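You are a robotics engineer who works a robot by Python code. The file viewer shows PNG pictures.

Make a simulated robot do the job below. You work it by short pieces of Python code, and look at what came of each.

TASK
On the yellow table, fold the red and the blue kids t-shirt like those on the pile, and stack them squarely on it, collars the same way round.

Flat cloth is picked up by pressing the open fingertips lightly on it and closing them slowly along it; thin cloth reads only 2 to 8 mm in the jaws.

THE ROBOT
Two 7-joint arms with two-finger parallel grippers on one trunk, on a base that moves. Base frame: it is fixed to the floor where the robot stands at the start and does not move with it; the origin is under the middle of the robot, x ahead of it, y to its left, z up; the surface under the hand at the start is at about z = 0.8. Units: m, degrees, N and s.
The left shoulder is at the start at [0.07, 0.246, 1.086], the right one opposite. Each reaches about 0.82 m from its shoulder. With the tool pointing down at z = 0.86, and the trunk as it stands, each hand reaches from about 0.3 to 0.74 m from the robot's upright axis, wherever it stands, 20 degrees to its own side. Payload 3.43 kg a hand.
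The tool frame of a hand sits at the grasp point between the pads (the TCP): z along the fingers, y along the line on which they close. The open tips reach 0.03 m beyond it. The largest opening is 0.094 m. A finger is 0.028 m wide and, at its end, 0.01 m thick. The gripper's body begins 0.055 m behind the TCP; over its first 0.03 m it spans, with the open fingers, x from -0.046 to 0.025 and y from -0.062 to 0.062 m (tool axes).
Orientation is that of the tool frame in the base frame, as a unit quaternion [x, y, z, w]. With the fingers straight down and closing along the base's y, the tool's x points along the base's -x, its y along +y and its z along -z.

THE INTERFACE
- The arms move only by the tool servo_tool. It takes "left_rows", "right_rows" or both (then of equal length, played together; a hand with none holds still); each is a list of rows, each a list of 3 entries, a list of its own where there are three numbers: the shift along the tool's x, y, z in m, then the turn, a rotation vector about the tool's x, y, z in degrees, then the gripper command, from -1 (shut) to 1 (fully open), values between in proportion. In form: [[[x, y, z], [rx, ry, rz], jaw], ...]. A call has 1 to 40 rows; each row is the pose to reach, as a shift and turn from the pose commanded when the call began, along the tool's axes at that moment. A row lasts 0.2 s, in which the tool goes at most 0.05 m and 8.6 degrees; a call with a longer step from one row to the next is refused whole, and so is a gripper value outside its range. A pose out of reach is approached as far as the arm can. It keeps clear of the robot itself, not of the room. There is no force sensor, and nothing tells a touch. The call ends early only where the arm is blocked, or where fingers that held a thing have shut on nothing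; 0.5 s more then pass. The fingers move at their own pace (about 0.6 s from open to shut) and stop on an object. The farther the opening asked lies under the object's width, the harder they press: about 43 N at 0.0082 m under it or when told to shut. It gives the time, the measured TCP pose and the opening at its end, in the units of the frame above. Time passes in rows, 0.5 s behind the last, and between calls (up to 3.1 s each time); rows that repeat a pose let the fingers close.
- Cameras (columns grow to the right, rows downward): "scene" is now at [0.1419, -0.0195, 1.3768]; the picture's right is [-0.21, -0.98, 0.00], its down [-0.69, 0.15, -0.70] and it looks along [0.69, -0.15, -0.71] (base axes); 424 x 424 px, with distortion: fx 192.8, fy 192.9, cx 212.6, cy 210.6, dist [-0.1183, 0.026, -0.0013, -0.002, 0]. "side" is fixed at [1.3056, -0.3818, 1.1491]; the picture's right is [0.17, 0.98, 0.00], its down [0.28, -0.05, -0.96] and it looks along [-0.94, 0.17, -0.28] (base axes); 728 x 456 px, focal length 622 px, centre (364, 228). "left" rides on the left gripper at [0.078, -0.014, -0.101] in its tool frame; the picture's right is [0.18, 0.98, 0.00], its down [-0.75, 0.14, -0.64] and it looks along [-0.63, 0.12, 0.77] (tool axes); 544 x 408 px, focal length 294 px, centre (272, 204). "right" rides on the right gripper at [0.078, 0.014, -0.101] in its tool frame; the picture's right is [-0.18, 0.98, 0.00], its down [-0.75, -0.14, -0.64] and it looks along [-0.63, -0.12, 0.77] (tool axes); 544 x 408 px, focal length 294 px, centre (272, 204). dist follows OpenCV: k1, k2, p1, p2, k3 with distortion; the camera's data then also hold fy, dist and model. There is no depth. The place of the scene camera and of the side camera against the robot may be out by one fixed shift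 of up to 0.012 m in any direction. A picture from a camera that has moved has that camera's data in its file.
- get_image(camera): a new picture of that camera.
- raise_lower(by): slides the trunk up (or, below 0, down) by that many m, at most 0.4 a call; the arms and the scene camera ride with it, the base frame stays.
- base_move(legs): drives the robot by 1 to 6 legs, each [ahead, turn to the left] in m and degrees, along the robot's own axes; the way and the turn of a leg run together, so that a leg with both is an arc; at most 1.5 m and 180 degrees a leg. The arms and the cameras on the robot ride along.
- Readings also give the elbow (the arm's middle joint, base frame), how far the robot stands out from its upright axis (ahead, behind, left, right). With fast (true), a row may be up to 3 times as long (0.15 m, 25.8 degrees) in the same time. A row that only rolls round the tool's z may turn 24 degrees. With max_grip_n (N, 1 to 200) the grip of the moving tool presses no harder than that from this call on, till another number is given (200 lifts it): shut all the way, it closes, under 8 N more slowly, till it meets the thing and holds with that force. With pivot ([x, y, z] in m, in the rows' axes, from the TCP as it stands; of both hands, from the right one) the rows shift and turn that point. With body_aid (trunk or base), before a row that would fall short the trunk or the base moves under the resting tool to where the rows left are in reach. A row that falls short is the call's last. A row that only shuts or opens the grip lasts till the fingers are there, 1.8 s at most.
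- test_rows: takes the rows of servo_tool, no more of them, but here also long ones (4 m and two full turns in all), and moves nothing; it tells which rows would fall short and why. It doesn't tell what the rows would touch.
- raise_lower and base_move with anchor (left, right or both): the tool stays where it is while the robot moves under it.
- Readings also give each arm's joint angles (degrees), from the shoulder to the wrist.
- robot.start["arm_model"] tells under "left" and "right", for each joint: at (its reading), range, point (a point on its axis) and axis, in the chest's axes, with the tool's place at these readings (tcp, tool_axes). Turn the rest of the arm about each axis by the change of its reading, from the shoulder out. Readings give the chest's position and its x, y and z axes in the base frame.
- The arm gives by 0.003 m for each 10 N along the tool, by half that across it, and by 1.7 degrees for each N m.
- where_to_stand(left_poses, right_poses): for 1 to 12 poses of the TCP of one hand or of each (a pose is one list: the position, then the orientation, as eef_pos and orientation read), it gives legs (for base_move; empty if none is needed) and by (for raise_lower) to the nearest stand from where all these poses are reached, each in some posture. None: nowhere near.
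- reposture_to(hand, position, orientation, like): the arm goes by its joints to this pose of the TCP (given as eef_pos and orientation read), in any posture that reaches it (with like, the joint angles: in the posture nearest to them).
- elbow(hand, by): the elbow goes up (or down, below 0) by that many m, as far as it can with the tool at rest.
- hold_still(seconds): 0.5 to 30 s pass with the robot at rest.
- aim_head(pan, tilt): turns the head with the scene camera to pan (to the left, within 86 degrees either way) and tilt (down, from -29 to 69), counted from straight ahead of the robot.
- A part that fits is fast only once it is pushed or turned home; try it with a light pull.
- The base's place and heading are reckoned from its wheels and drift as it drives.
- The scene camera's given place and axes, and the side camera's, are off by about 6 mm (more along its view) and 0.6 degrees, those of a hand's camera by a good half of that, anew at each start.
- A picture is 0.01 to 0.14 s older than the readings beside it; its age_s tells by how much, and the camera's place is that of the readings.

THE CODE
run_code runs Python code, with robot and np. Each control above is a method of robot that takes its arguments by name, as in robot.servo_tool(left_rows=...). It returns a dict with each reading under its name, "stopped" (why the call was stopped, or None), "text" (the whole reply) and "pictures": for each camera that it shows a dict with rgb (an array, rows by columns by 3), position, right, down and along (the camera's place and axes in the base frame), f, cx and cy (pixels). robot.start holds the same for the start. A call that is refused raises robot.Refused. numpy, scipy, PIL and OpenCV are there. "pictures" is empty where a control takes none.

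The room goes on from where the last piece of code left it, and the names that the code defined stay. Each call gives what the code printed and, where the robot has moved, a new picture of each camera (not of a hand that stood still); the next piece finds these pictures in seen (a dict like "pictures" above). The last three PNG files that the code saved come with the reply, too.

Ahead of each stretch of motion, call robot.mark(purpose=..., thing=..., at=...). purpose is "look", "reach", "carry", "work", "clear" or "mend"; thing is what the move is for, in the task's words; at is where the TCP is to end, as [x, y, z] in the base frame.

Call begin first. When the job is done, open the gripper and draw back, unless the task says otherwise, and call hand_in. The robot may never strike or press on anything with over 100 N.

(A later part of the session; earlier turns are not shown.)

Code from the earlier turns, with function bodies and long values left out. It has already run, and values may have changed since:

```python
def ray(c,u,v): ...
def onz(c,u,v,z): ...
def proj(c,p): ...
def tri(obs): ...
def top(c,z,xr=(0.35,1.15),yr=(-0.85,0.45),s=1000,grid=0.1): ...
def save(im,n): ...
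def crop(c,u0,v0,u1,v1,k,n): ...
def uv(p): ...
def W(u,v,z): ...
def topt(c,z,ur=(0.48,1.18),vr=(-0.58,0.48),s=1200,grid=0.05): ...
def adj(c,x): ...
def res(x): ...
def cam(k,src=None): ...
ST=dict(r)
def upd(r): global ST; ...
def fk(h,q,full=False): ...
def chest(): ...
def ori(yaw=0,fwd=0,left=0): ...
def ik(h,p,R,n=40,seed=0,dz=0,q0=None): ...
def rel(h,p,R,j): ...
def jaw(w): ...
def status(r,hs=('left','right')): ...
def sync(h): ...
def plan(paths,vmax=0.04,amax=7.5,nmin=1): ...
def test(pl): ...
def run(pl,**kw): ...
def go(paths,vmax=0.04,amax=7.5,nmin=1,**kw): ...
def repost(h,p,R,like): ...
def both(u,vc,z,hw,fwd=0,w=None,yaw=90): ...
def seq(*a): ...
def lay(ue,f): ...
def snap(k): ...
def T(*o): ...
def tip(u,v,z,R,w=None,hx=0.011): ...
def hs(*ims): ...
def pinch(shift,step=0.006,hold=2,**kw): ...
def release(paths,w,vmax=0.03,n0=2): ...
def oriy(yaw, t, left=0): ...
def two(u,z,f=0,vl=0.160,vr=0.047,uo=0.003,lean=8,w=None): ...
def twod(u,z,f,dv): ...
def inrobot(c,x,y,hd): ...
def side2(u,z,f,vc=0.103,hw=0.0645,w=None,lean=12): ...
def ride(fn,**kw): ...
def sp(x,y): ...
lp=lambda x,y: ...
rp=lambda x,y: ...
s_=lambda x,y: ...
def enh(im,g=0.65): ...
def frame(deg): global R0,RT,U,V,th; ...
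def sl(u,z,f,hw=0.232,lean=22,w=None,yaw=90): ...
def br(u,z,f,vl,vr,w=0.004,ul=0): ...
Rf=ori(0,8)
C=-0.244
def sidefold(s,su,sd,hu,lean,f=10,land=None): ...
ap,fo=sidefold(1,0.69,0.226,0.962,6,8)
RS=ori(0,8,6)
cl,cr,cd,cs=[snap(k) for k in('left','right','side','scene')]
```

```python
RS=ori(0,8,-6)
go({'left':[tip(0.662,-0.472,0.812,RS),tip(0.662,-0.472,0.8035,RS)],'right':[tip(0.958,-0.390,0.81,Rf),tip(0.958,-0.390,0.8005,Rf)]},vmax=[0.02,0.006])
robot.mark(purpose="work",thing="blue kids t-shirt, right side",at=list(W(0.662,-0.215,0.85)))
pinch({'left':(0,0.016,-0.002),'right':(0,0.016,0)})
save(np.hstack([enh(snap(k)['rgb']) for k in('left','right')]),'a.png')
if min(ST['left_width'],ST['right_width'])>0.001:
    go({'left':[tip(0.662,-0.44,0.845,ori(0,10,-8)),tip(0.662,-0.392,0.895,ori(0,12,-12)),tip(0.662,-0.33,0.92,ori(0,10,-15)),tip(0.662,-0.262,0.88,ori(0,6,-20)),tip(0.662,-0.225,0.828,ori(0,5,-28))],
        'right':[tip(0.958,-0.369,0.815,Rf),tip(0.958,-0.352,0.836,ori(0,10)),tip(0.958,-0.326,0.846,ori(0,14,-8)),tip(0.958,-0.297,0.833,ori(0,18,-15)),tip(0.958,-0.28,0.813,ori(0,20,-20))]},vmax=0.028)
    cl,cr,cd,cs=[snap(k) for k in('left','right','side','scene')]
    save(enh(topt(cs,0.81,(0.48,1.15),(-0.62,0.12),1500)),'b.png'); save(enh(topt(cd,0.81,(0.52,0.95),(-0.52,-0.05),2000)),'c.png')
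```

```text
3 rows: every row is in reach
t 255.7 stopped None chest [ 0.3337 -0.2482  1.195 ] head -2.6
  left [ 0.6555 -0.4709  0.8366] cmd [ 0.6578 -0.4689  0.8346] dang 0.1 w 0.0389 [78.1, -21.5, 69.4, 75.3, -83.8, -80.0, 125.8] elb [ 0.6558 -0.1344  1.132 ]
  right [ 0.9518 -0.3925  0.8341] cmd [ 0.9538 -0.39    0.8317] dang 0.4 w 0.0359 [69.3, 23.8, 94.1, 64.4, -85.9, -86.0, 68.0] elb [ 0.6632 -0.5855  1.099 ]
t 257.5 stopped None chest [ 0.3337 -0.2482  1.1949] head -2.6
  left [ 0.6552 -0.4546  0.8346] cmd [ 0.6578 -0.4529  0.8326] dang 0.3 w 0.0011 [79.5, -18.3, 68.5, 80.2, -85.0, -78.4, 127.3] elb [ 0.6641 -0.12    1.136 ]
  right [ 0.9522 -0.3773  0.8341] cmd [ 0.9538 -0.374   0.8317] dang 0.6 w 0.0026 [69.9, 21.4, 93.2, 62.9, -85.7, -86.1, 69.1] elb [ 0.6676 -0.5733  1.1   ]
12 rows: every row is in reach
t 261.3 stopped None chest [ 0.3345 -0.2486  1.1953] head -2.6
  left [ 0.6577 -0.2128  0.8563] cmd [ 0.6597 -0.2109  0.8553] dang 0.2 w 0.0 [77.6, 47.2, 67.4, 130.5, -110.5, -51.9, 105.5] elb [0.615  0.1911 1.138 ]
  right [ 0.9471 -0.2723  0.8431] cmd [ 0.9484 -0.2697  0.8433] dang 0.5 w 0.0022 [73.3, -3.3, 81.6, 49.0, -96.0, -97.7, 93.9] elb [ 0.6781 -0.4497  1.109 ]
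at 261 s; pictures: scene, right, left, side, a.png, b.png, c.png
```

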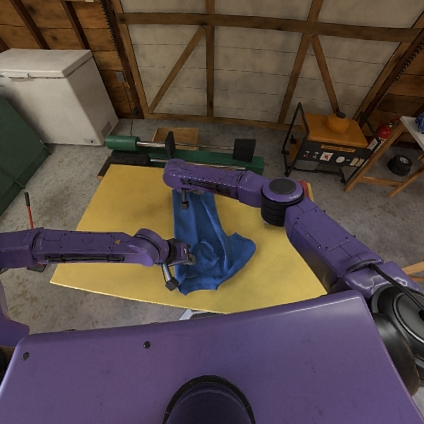

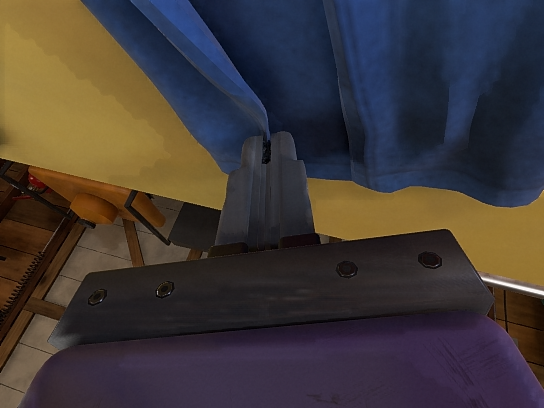

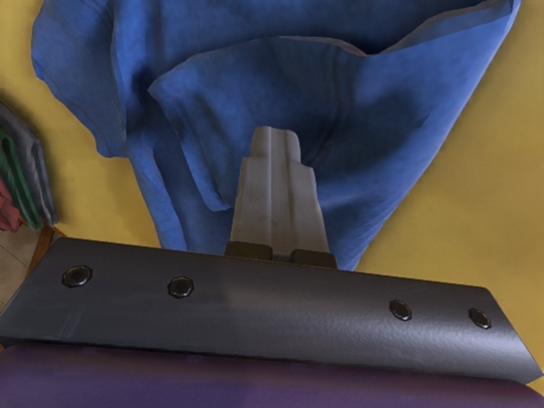

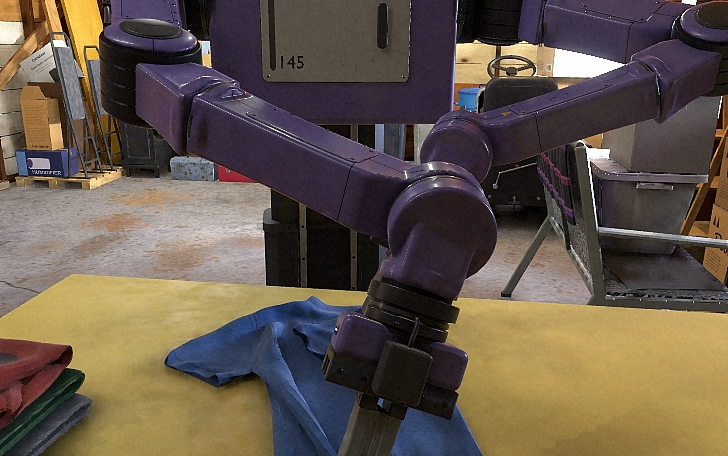

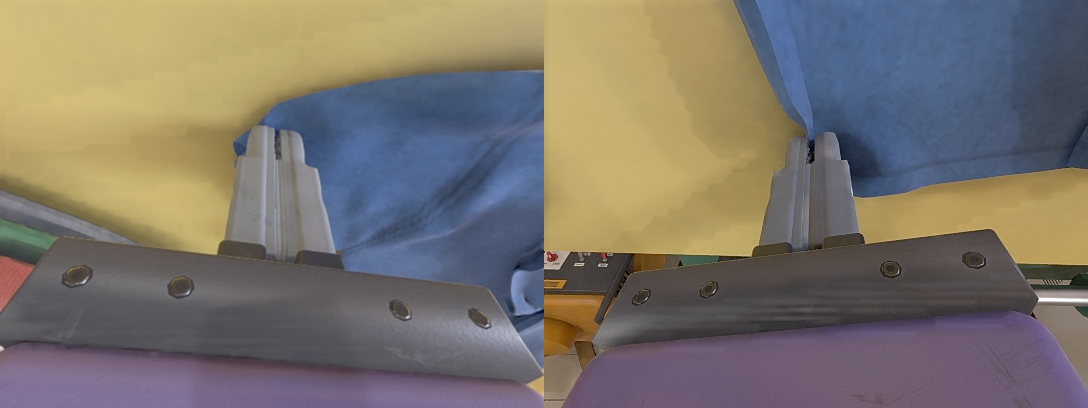

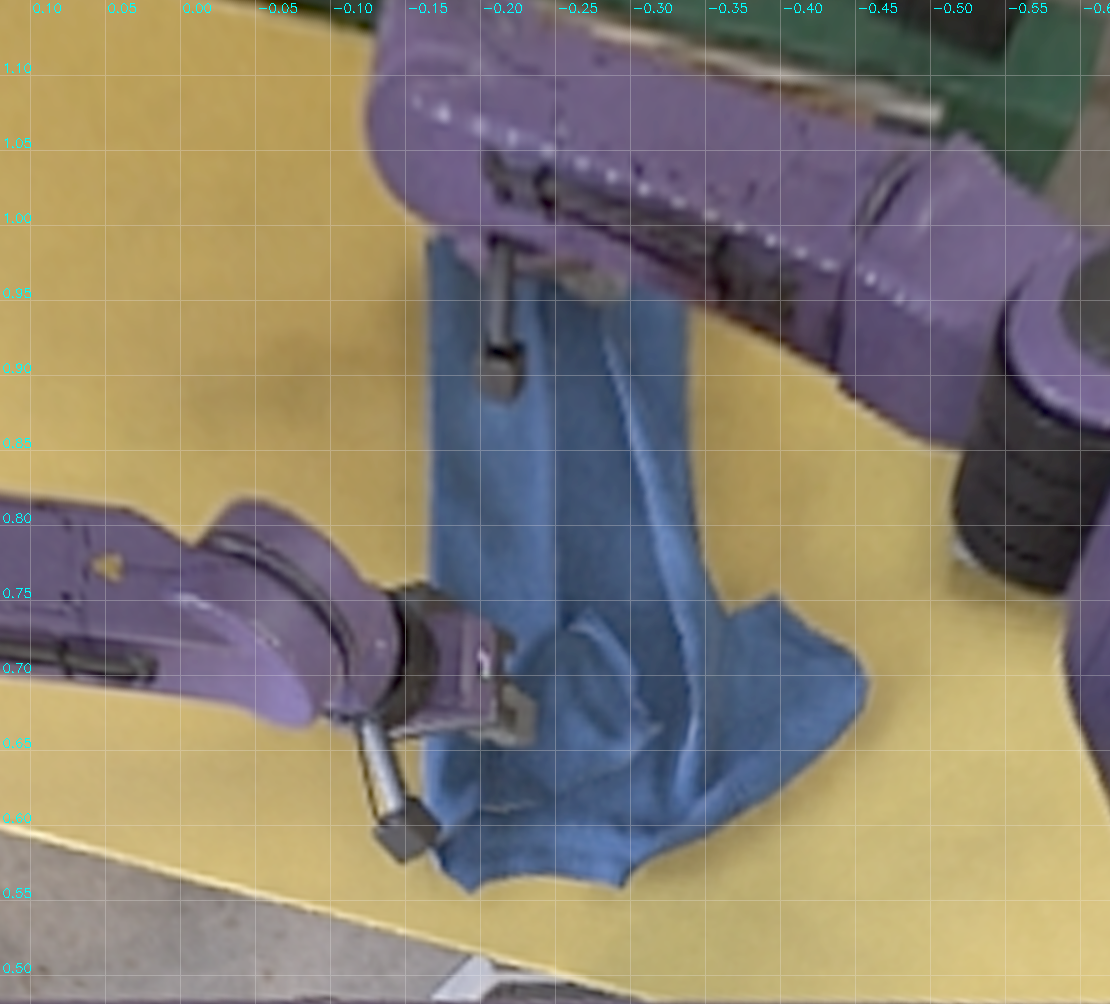

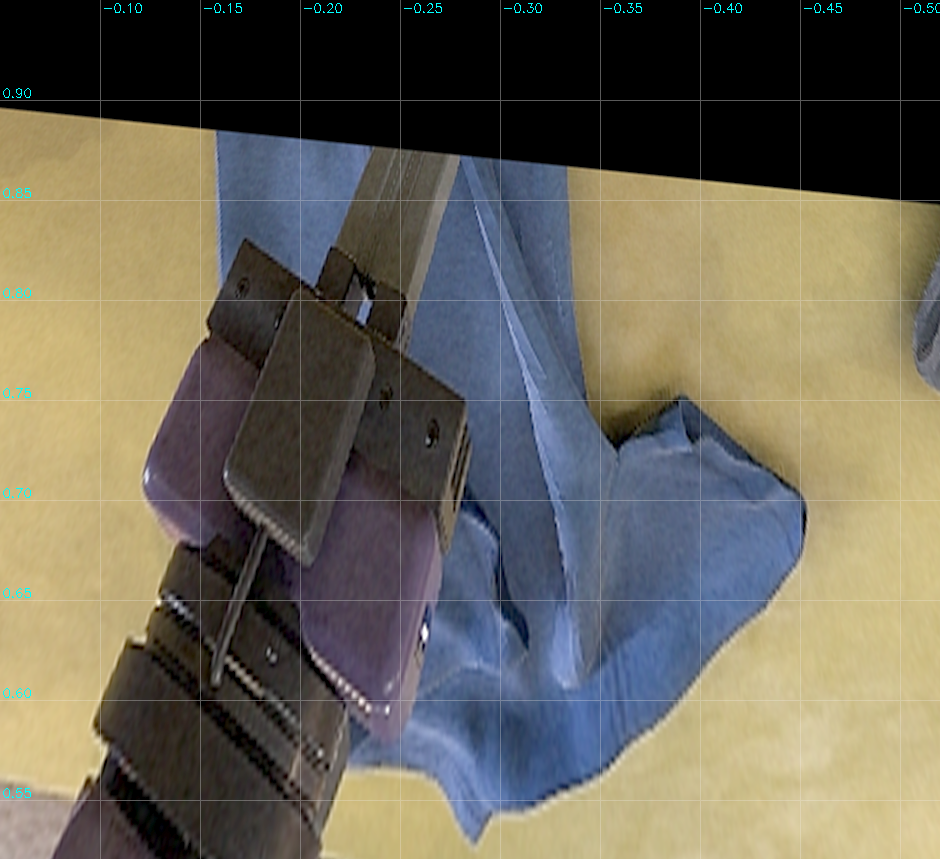

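```python
print('tip',T((cl,36,72),(cd,164,362)), uv(onz(cl,32,40,0.808)),uv(onz(cl,36,72,0.808)))
def reg(R,p=(0.688,-0.444)): return {'left':[tip(0.665,-0.24,0.865,ori(0,5,-20),0.03),tip(0.68,-0.38,0.865,ori(0,7,-5),0.044),tip(*p,0.832,R,0.044)]}
for R in(ori(0,8,0),ori(0,16,0),ori(0,25,0),ori(0,8,-6)):
    a=reg(R); a['left'].append(tip(0.688,-0.444,0.801,R)); test(plan(a))
```

```text
tip (array([ 0.6965, -0.4536,  0.8118]), [0.0018, 0.0018]) [ 0.6723 -0.4527  0.808 ] [ 0.7007 -0.4656  0.808 ]
8 rows: left hand would fall short: row 6, 7, 8 (row 6: the arm would meet the other arm; short by 0.043 m and 3.0 degrees; the last pose is in reach with the trunk moved by 0.05 m; with body_aid the robot looks for a place from which the rows are in reach)
8 rows: left hand would fall short: row 6, 7, 8 (row 6: the arm would meet the other arm; short by 0.043 m and 5.0 degrees; another posture of the arm reaches the last pose; with body_aid the robot looks for a place from which the rows are in reach)
9 rows: left hand would fall short: row 6, 7, 8, 9 (row 6: the arm would meet the other arm; short by 0.026 m and 4.0 degrees; another posture of the arm reaches the last pose; with body_aid the robot looks for a place from which the rows are in reach)
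8 rows: left hand would fall short: row 6, 7, 8 (row 6: the arm would meet the other arm; short by 0.041 m and 1.0 degrees; the last pose is in reach with the trunk moved by 0.05 m; with body_aid the robot looks for a place from which the rows are in reach)
at 261 s; pictures: scene, side
```

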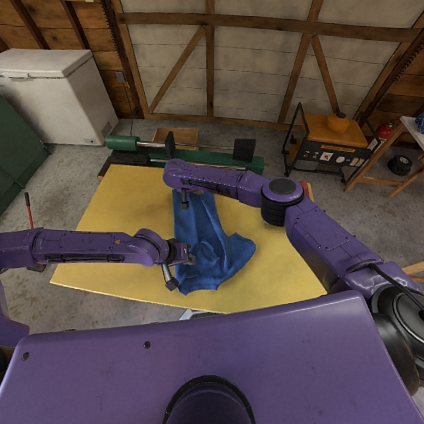

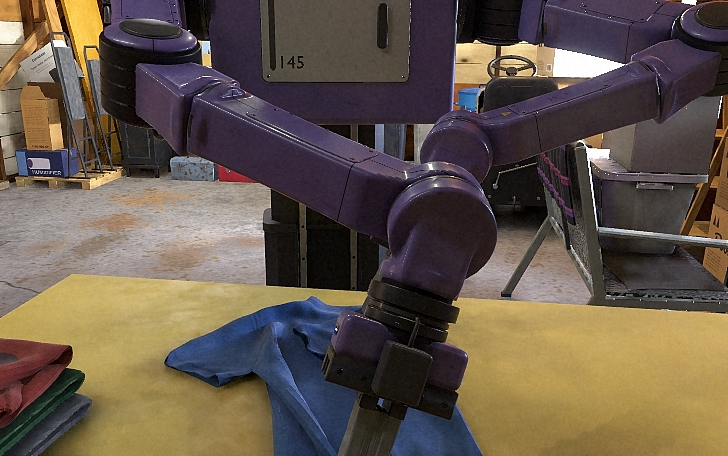

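```python
robot.mark(purpose="mend",thing="blue kids t-shirt, right sleeve",at=list(W(0.686,-0.443,0.834)))
r=robot.elbow(hand='right',by=0.11); status(r)
for R in(ori(0,8,0),ori(0,14,0),ori(0,22,0),ori(0,8,-5)):
    a=reg(R); a['left'].append(tip(0.688,-0.444,0.801,R))
    if test(plan(a)):
        RS=R; go(reg(R)); break
cl=snap('left'); save(enh(topt(cl,0.81,(0.58,0.78),(-0.54,-0.34),3000,0.02)),'a.png')
```

```text
t 263.2 stopped None chest [ 0.3347 -0.2485  1.1946] head -2.6
  left [ 0.6578 -0.2128  0.8563] cmd [ 0.6597 -0.2109  0.8553] dang 0.2 w 0.0 [77.8, 47.2, 67.4, 130.6, -110.4, -51.9, 105.6] elb [0.615  0.1911 1.137 ]
  right [ 0.947  -0.2716  0.8431] cmd [ 0.9484 -0.2697  0.8433] dang 0.6 w 0.0022 [97.6, -22.7, 20.8, 49.1, -40.6, -64.6, 83.1] elb [ 0.6687 -0.3741  1.202 ]
8 rows: every row is in reach
7 rows: every row is in reach
t 265.2 stopped None chest [ 0.3345 -0.248   1.1928] head -2.6
  left [ 0.6811 -0.4461  0.865 ] cmd [ 0.6838 -0.444   0.8632] dang 0.1 w 0.044 [83.9, -19.6, 71.2, 76.3, -74.3, -87.4, 125.2] elb [ 0.6654 -0.1259  1.155 ]
  right [ 0.9466 -0.2712  0.8431] cmd [ 0.9484 -0.2697  0.8433] dang 0.6 w 0.0022 [97.9, -22.6, 21.0, 49.4, -40.6, -64.7, 83.1] elb [ 0.6687 -0.3741  1.202 ]
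at 265 s; pictures: scene, left, side, a.png
```

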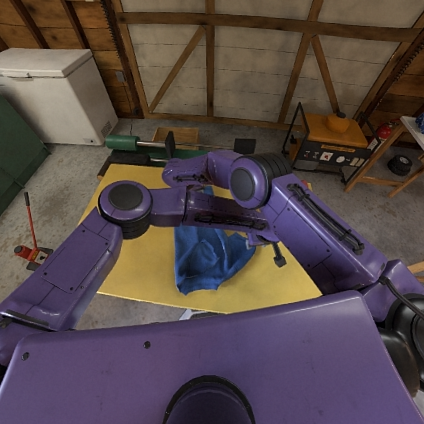

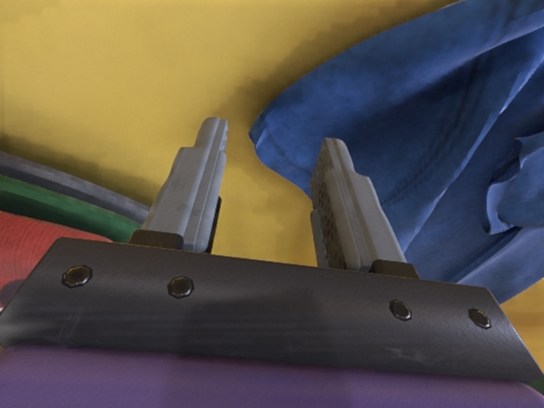

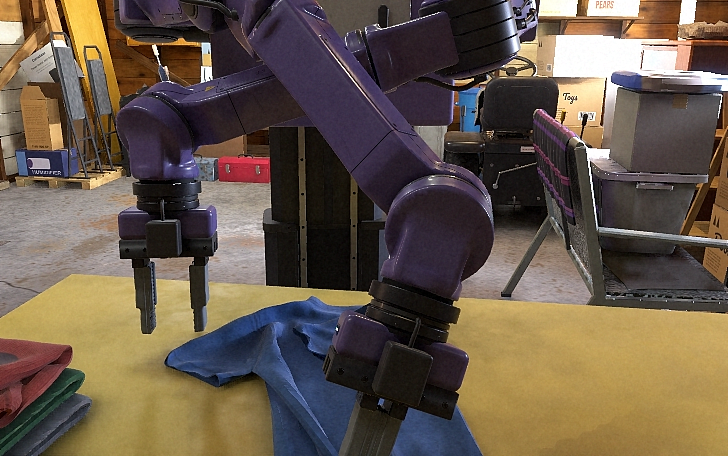

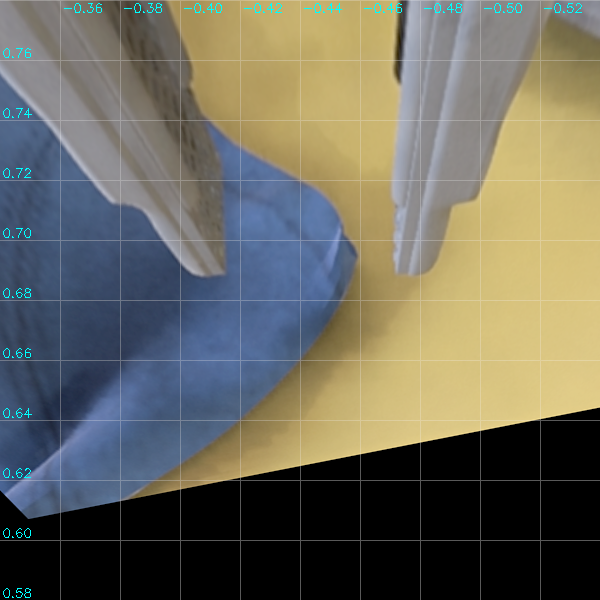

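```python
go({'left':[tip(0.692,-0.442,0.81,RS),tip(0.692,-0.442,0.8003,RS)]},vmax=[0.02,0.006])
pinch({'left':(0,0,0)})
if ST['left_width']>0.002:
    go({'left':[tip(0.68,-0.43,0.85,ori(0,10,-5))]},vmax=0.02)
```

```text
3 rows: every row is in reach
t 266.5 stopped None chest [ 0.3342 -0.2482  1.1962] head -2.6
  left [ 0.6854 -0.4441  0.8338] cmd [ 0.6878 -0.442   0.8315] dang 0.2 w 0.044 [79.3, -20.0, 68.7, 72.7, -78.7, -84.3, 122.7] elb [ 0.6605 -0.1282  1.137 ]
  right [ 0.9467 -0.2715  0.8432] cmd [ 0.9484 -0.2697  0.8433] dang 0.6 w 0.0022 [97.2, -22.7, 20.8, 48.8, -40.7, -64.7, 83.0] elb [ 0.6687 -0.3741  1.202 ]
t 273.6 stopped None chest [ 0.3342 -0.2482  1.1962] head -2.6
  left [ 0.6859 -0.4437  0.8336] cmd [ 0.6878 -0.442   0.8315] dang 0.3 w 0.003 [79.3, -20.1, 68.6, 72.5, -78.3, -84.3, 122.5] elb [ 0.6605 -0.1282  1.137 ]
  right [ 0.9466 -0.2714  0.8434] cmd [ 0.9484 -0.2697  0.8433] dang 0.6 w 0.0022 [97.3, -22.7, 20.8, 48.8, -40.7, -64.7, 83.0] elb [ 0.6687 -0.3741  1.202 ]
3 rows: every row is in reach
t 274.9 stopped None chest [ 0.3345 -0.2486  1.1926] head -2.6
  left [ 0.6723 -0.4294  0.883 ] cmd [ 0.6748 -0.4274  0.8813] dang 0.2 w 0.003 [87.1, -12.7, 72.2, 88.8, -80.0, -83.2, 129.4] elb [ 0.68   -0.0943  1.17  ]
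  right [ 0.9468 -0.2717  0.8433] cmd [ 0.9484 -0.2697  0.8433] dang 0.6 w 0.0022 [98.0, -22.6, 21.1, 49.5, -40.5, -64.8, 83.1] elb [ 0.6687 -0.3741  1.202 ]
at 275 s; pictures: scene, left, side
```

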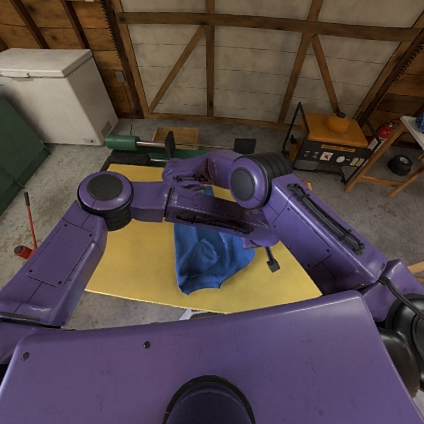

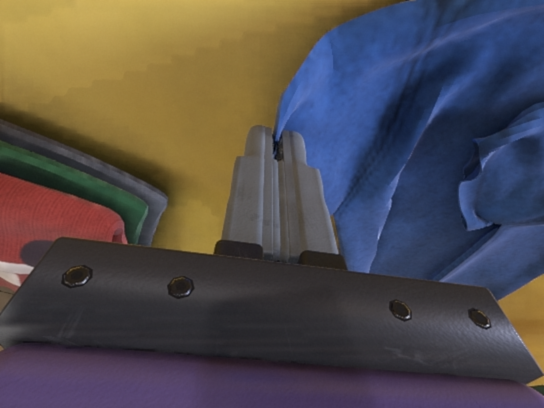

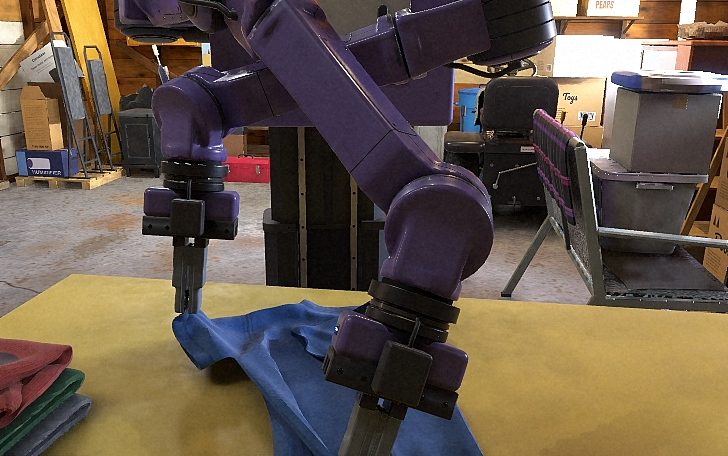

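```python
robot.mark(purpose="work",thing="blue kids t-shirt, right side",at=list(W(0.665,-0.215,0.85)))
go({'left':[tip(0.668,-0.392,0.895,ori(0,12,-18)),tip(0.664,-0.335,0.918,ori(0,10,-24)),tip(0.664,-0.268,0.88,ori(0,6,-26)),tip(0.664,-0.23,0.83,ori(0,5,-28))]},vmax=0.025)
cl,cr,cd,cs=[snap(k) for k in('left','right','side','scene')]
save(enh(topt(cs,0.81,(0.48,1.15),(-0.62,0.12),1500)),'b.png'); save(enh(topt(cd,0.81,(0.52,0.95),(-0.52,-0.05),2000)),'c.png')
```

```text
11 rows: every row is in reach
t 278.5 stopped None chest [ 0.3345 -0.2483  1.1959] head -2.6
  left [ 0.6592 -0.2183  0.859 ] cmd [ 0.6617 -0.2159  0.8573] dang 0.2 w 0.003 [79.0, 45.6, 66.6, 130.1, -110.6, -51.6, 106.9] elb [0.6212 0.1854 1.142 ]
  right [ 0.9468 -0.2714  0.8432] cmd [ 0.9484 -0.2697  0.8433] dang 0.6 w 0.0022 [97.3, -22.7, 20.8, 48.9, -40.7, -64.7, 83.1] elb [ 0.6687 -0.3741  1.202 ]
at 278 s; pictures: scene, left, side, b.png, c.png
```

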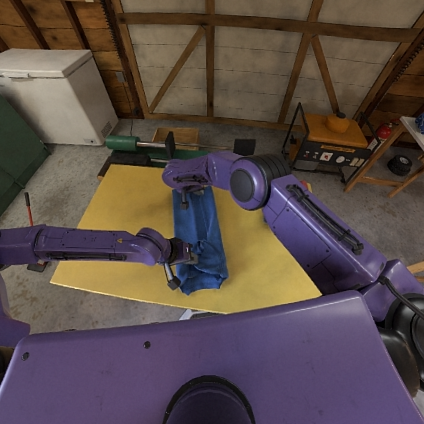

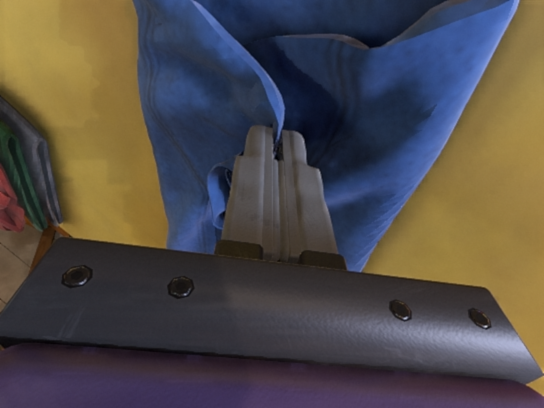

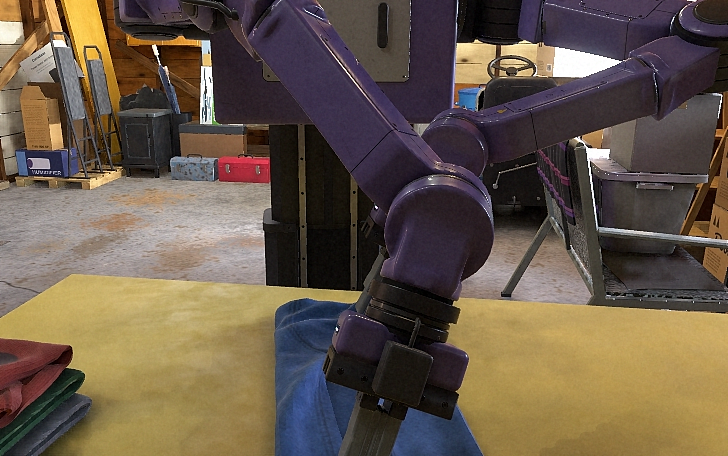

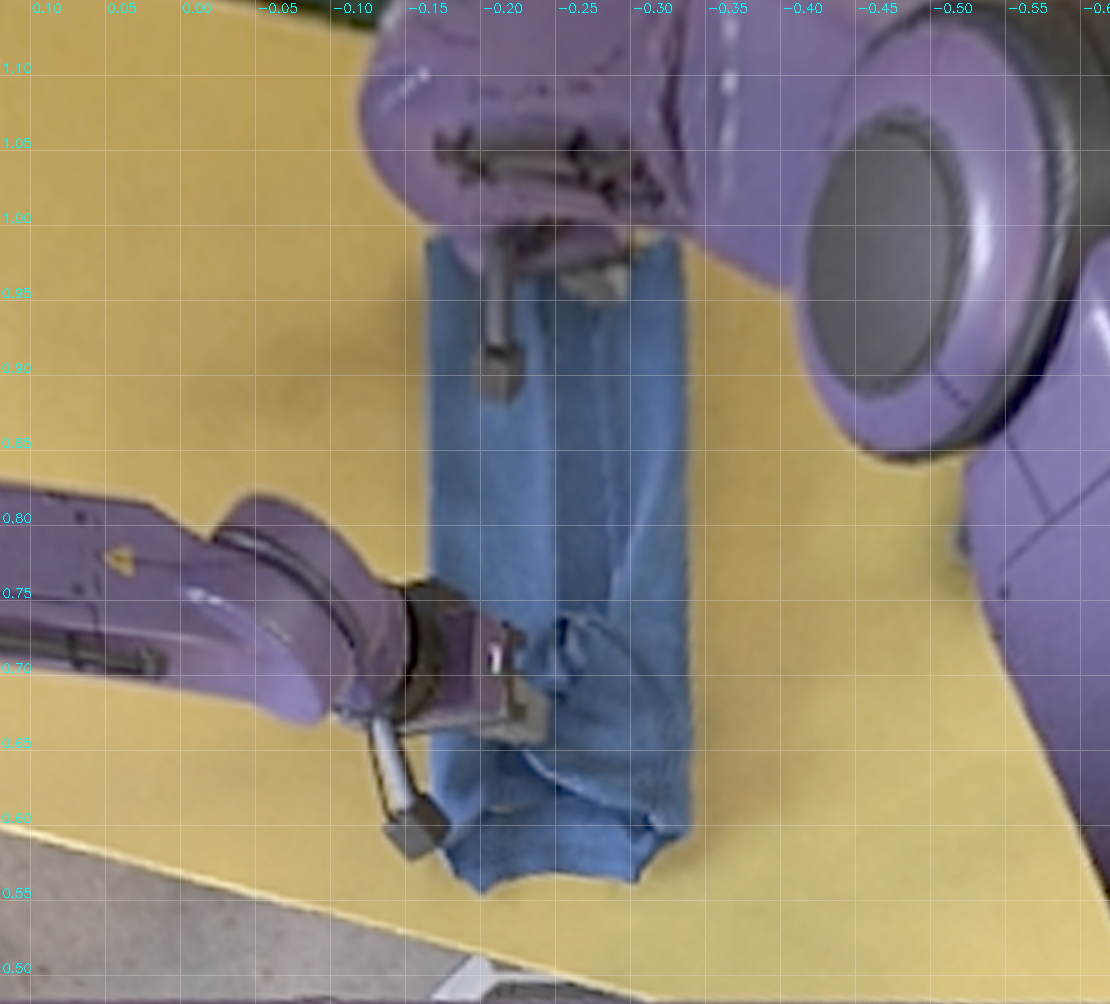

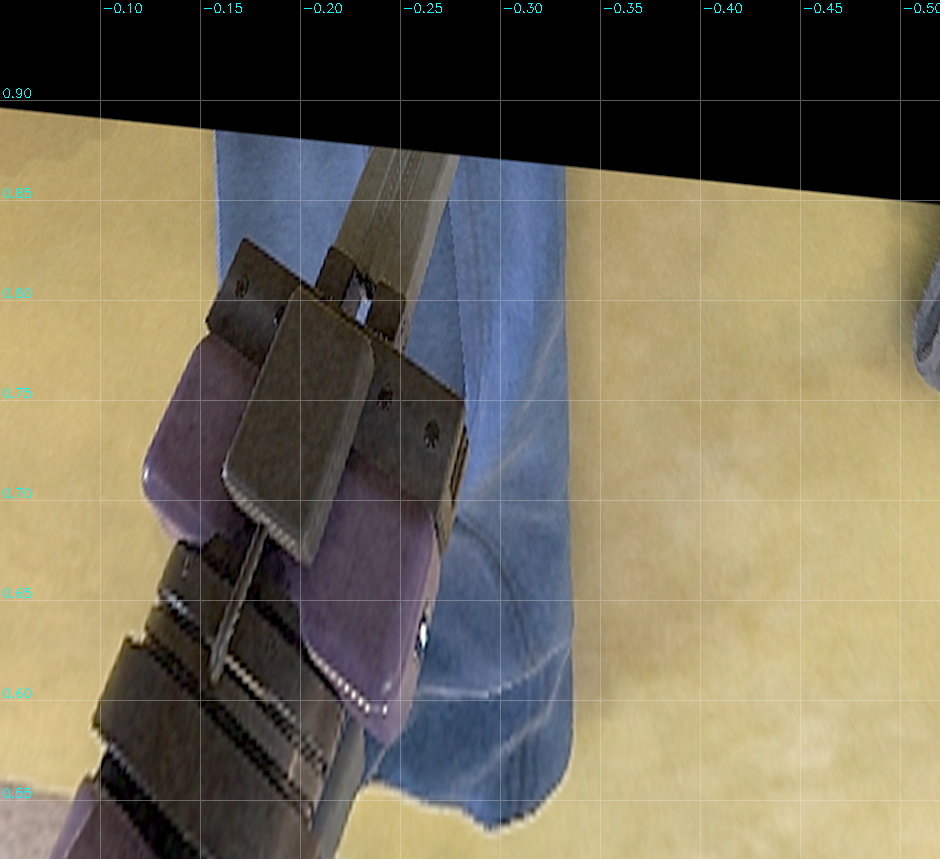

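```python
go({'left':[tip(0.664,-0.218,0.818,ori(0,5,-30))],'right':[tip(0.958,-0.268,0.809,ori(0,20,-20))]},vmax=0.008)
robot.mark(purpose="clear",thing="blue kids t-shirt, right side",at=list(W(0.67,-0.25,0.91)))
release({'left':[tip(0.664,-0.195,0.848,ori(0,5,-30)),tip(0.665,-0.15,0.88,ori(-45,0,-15),0.06),tip(0.665,-0.178,0.875,ori(-90,0,-5),0.094)],
         'right':[tip(0.955,-0.258,0.845,ori(0,22,-17)),tip(0.82,-0.35,0.89,ori(45,8,0),0.06),tip(0.665,-0.322,0.875,ori(90,0,5),0.094)]},0.024,vmax=[0.025,0.04,0.04])
cl,cr,cd,cs=[snap(k) for k in('left','right','side','scene')]
save(enh(topt(cs,0.81,(0.48,1.15),(-0.62,0.12),1500)),'a.png'); save(enh(crop(cd,200,270,560,456,3.5,'b.png')),'b.png')
```

```text
3 rows: every row is in reach
t 279.7 stopped None chest [ 0.3345 -0.2483  1.1961] head -2.6
  left [ 0.6596 -0.2054  0.8462] cmd [ 0.6617 -0.203   0.8448] dang 0.3 w 0.003 [76.4, 49.3, 66.1, 129.4, -112.2, -46.9, 100.8] elb [0.6066 0.1987 1.135 ]
  right [ 0.9465 -0.2595  0.839 ] cmd [ 0.9484 -0.2577  0.8393] dang 0.6 w 0.0022 [93.7, -22.1, 25.3, 44.6, -44.9, -68.7, 84.6] elb [ 0.6687 -0.3751  1.186 ]
17 rows: every row is in reach
t 285.2 stopped None chest [ 0.3345 -0.2482  1.1958] head -2.6
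  left [ 0.663  -0.1775  0.9077] cmd [ 0.665  -0.1754  0.9058] dang 0.2 w 0.094 [96.1, 38.3, 65.6, 130.3, -78.1, -78.2, 25.0] elb [0.6496 0.1556 1.21  ]
  right [ 0.6634 -0.325   0.9078] cmd [ 0.665  -0.3246  0.9058] dang 0.8 w 0.094 [118.3, 25.9, 46.3, 130.3, -73.4, -54.6, 18.5] elb [ 0.651  -0.6021  1.306 ]
at 285 s; pictures: scene, right, left, side, a.png, b.png
```

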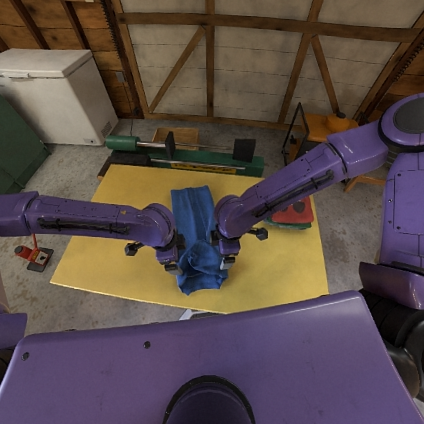

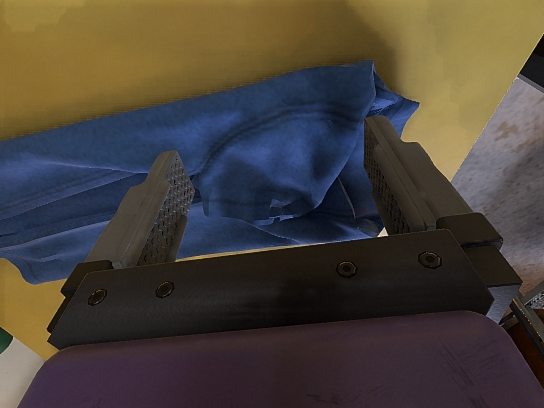

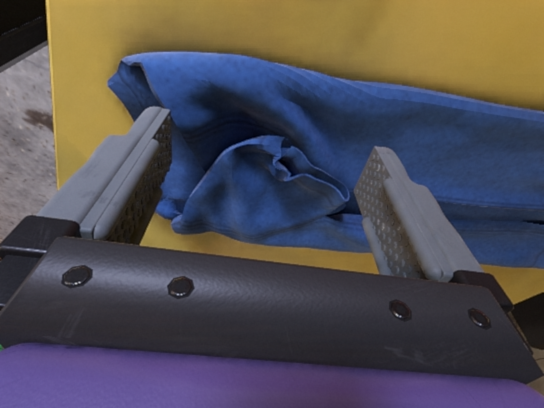

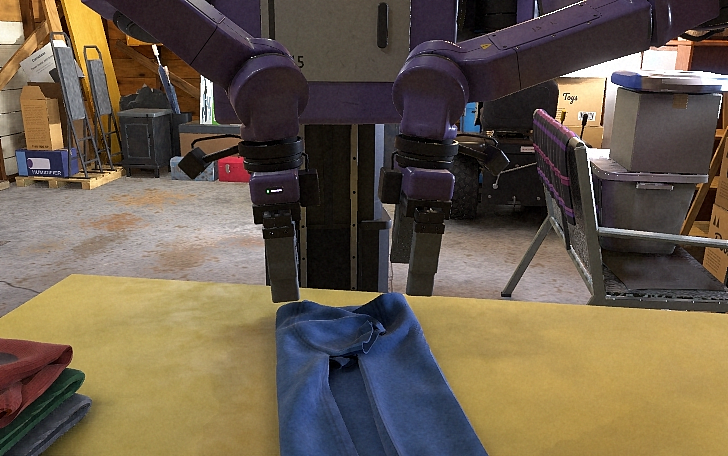

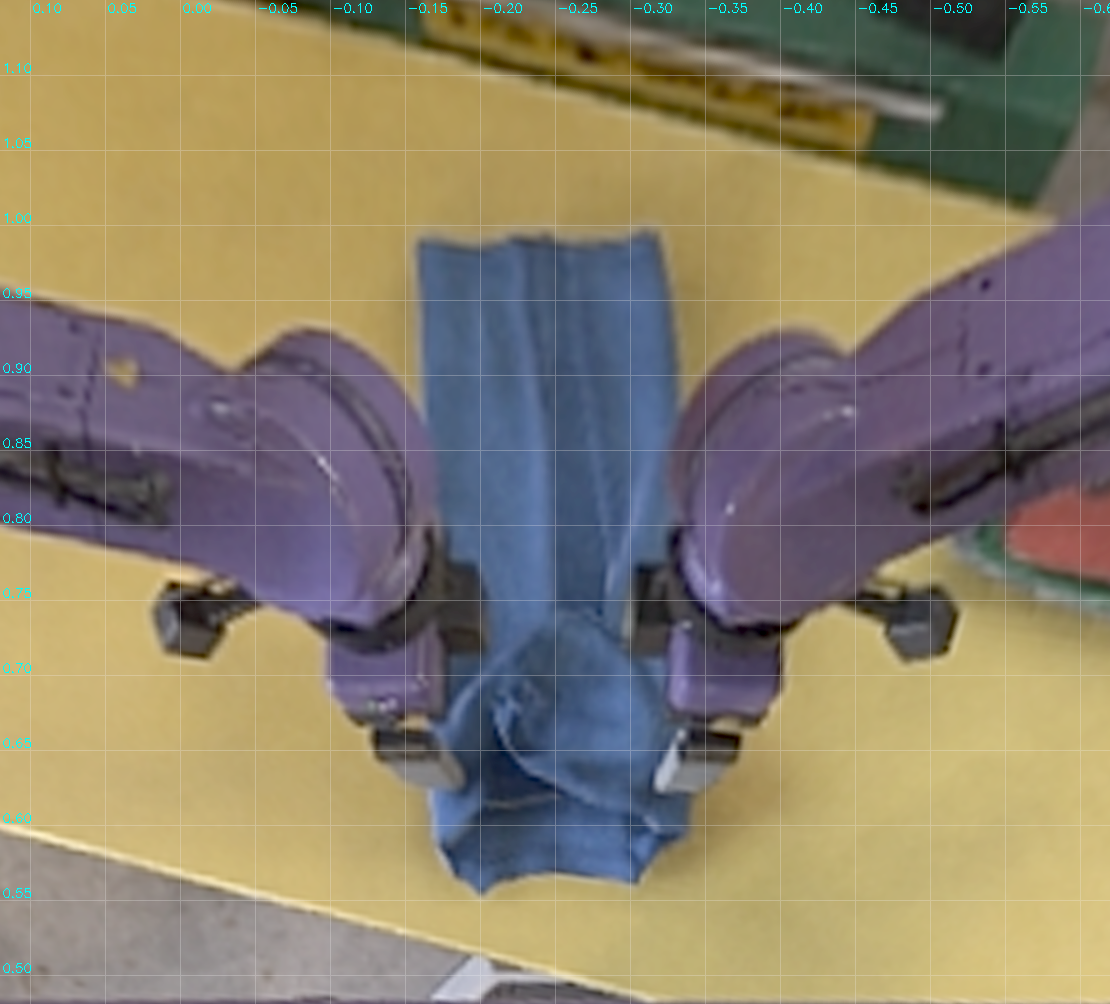

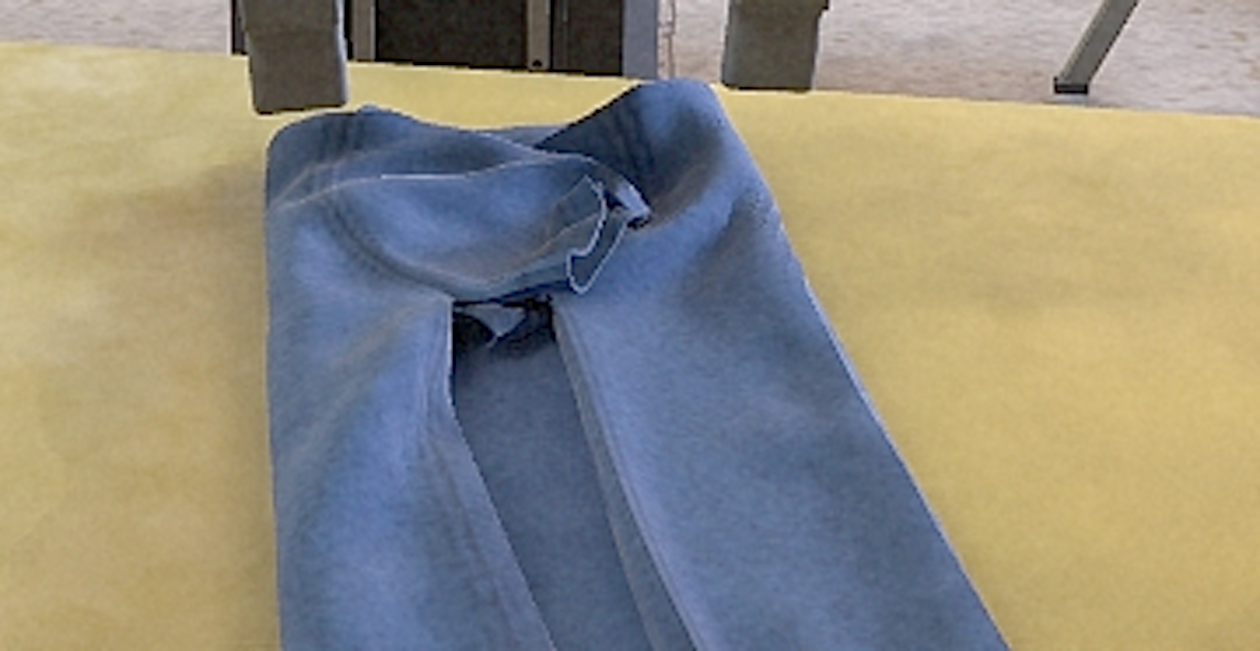

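```python
robot.mark(purpose="work",thing="blue kids t-shirt, press the creases",at=list(W(0.845,-0.25,0.836)))
def pr(u,z,vl,vr,w=None,lean=5,f=0): return {'left':tip(u,vl,z,ori(-90,f,-lean),w),'right':tip(u,vr,z,ori(90,f,lean),w)}
path=seq(pr(0.665,0.82,-0.182,-0.324),pr(0.665,0.8045,-0.182,-0.324),pr(0.672,0.845,-0.182,-0.324),pr(0.76,0.86,-0.18,-0.322),pr(0.84,0.835,-0.178,-0.318),pr(0.845,0.8035,-0.178,-0.318),pr(0.852,0.84,-0.178,-0.316),pr(0.93,0.855,-0.182,-0.305,0.05,10),pr(0.972,0.835,-0.186,-0.296,0.044,12))
vm=[0.03,0.01,0.025,0.04,0.04,0.014,0.025,0.04,0.03]
full={h:path[h]+[pr(0.978,0.802,-0.186,-0.296,0.044,12)[h]] for h in path}
if test(plan(full,vmax=vm+[0.01])):
    go(path,vmax=vm)
    cl,cr,cd,cs=[snap(k) for k in('left','right','side','scene')]
    save(hs(enh(topt(cl,0.808,(0.88,1.06),(-0.36,-0.12),2600,0.02)),enh(topt(cr,0.808,(0.88,1.06),(-0.36,-0.12),2600,0.02))),'a.png');save(enh(topt(cs,0.807,(0.48,1.15),(-0.62,0.12),1500)),'b.png')
```

```text
21 rows: every row is in reach
17 rows: every row is in reach
t 289.2 stopped None chest [ 0.3349 -0.2482  1.1955] head -2.6
  left [ 0.9704 -0.1825  0.8673] cmd [ 0.972  -0.1798  0.8666] dang 0.5 w 0.0437 [79.4, 10.4, 81.6, 44.8, -56.1, -81.3, -35.1] elb [0.6898 0.0203 1.138 ]
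  right [ 0.9709 -0.3047  0.8662] cmd [ 0.972  -0.3022  0.8666] dang 0.9 w 0.044 [85.8, 4.9, 63.5, 40.9, -39.6, -75.5, -39.4] elb [ 0.6931 -0.4941  1.161 ]
at 289 s; pictures: scene, right, left, side, a.png, b.png
```

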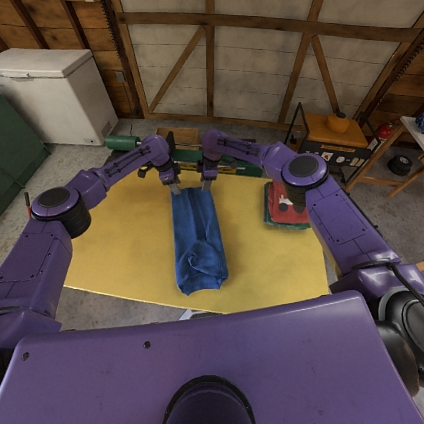

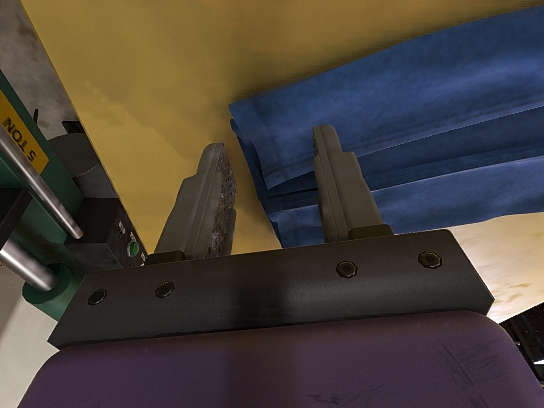

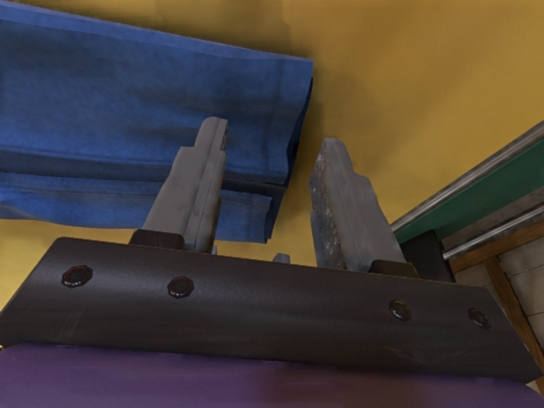

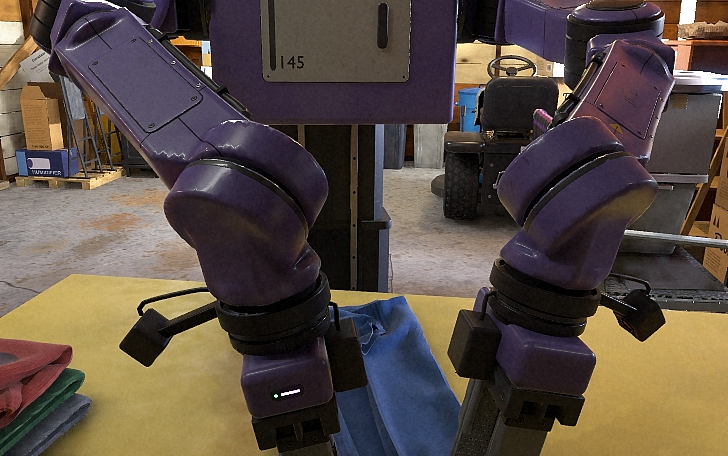

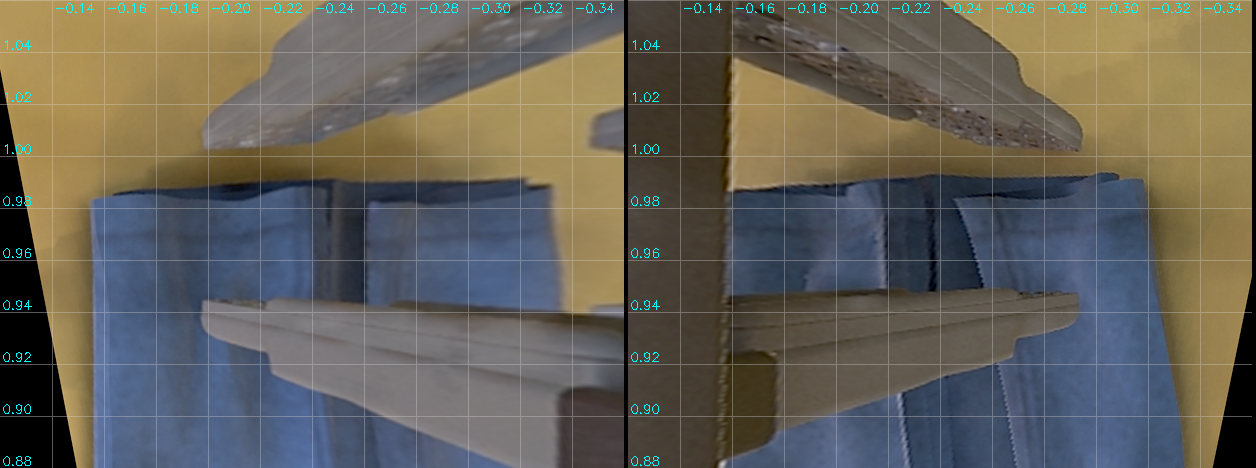

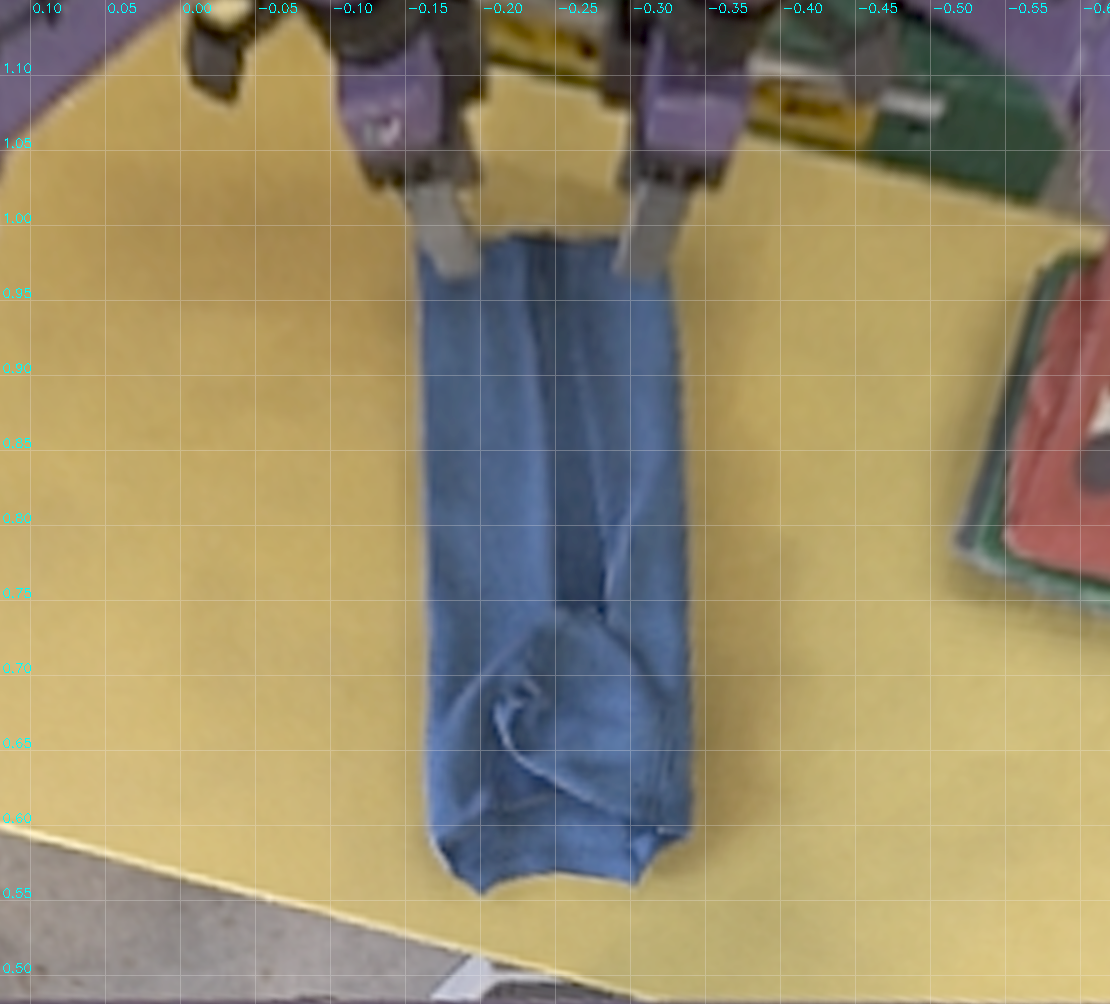

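```python
robot.mark(purpose="work",thing="blue kids t-shirt, half fold",at=list(W(0.60,-0.252,0.86)))
go(seq(pr(0.978,0.815,-0.188,-0.294,0.044,10,-4),pr(0.978,0.8025,-0.188,-0.294,0.044,10,-4)),vmax=[0.02,0.007])
pinch({'left':(-0.008,0,-0.001),'right':(-0.008,0,-0.001)})
save(np.hstack([enh(snap(k)['rgb']) for k in('left','right')]),'a.png')
if min(ST['left_width'],ST['right_width'])>0.002:
    go(seq(pr(0.955,0.85,-0.189,-0.295,None,10,-6),pr(0.90,0.925,-0.191,-0.297,None,10,-4),pr(0.79,0.975,-0.194,-0.30,None,10,4)),vmax=0.028)
    cl,cr,cd,cs=[snap(k) for k in('left','right','side','scene')]
    save(enh(topt(cs,0.807,(0.48,1.15),(-0.62,0.12),1500)),'b.png')
```

```text
3 rows: left hand would fall short: row 3 (row 3: the arm is stretched; short by 0.005 m and 0.0 degrees; the last pose is in reach with the trunk moved by -0.05 m; with body_aid the robot looks for a place from which the rows are in reach)
right hand would fall short: row 2, 3 (row 2: the arm is stretched; short by 0.009 m and 1.0 degrees; the last pose is in reach with the trunk moved by -0.05 m; with body_aid the robot looks for a place from which the rows are in reach)
Traceback (most recent call last):
  File "code86", line 3, in <module>
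    go(seq(pr(0.978,0.815,-0.188,-0.294,0.044,10,-4),pr(0.978,0.8025,-0.188,-0.294,0.044,10,-4)),vmax=[0.02,0.007])
    ~~^^^^^^^^^^^^^^^^^^^^^^^^^^^^^^^^^^^^^^^^^^^^^^^^^^^^^^^^^^^^^^^^^^^^^^^^^^^^^^^^^^^^^^^^^^^^^^^^^^^^^^^^^^^^^
  File "code11", line 47, in go
    if not test(pl): raise RuntimeError('not reachable')
                     ^^^^^^^^^^^^^^^^^^^^^^^^^^^^^^^^^^^
RuntimeError: not reachable
at 289 s; pictures: scene, side
```

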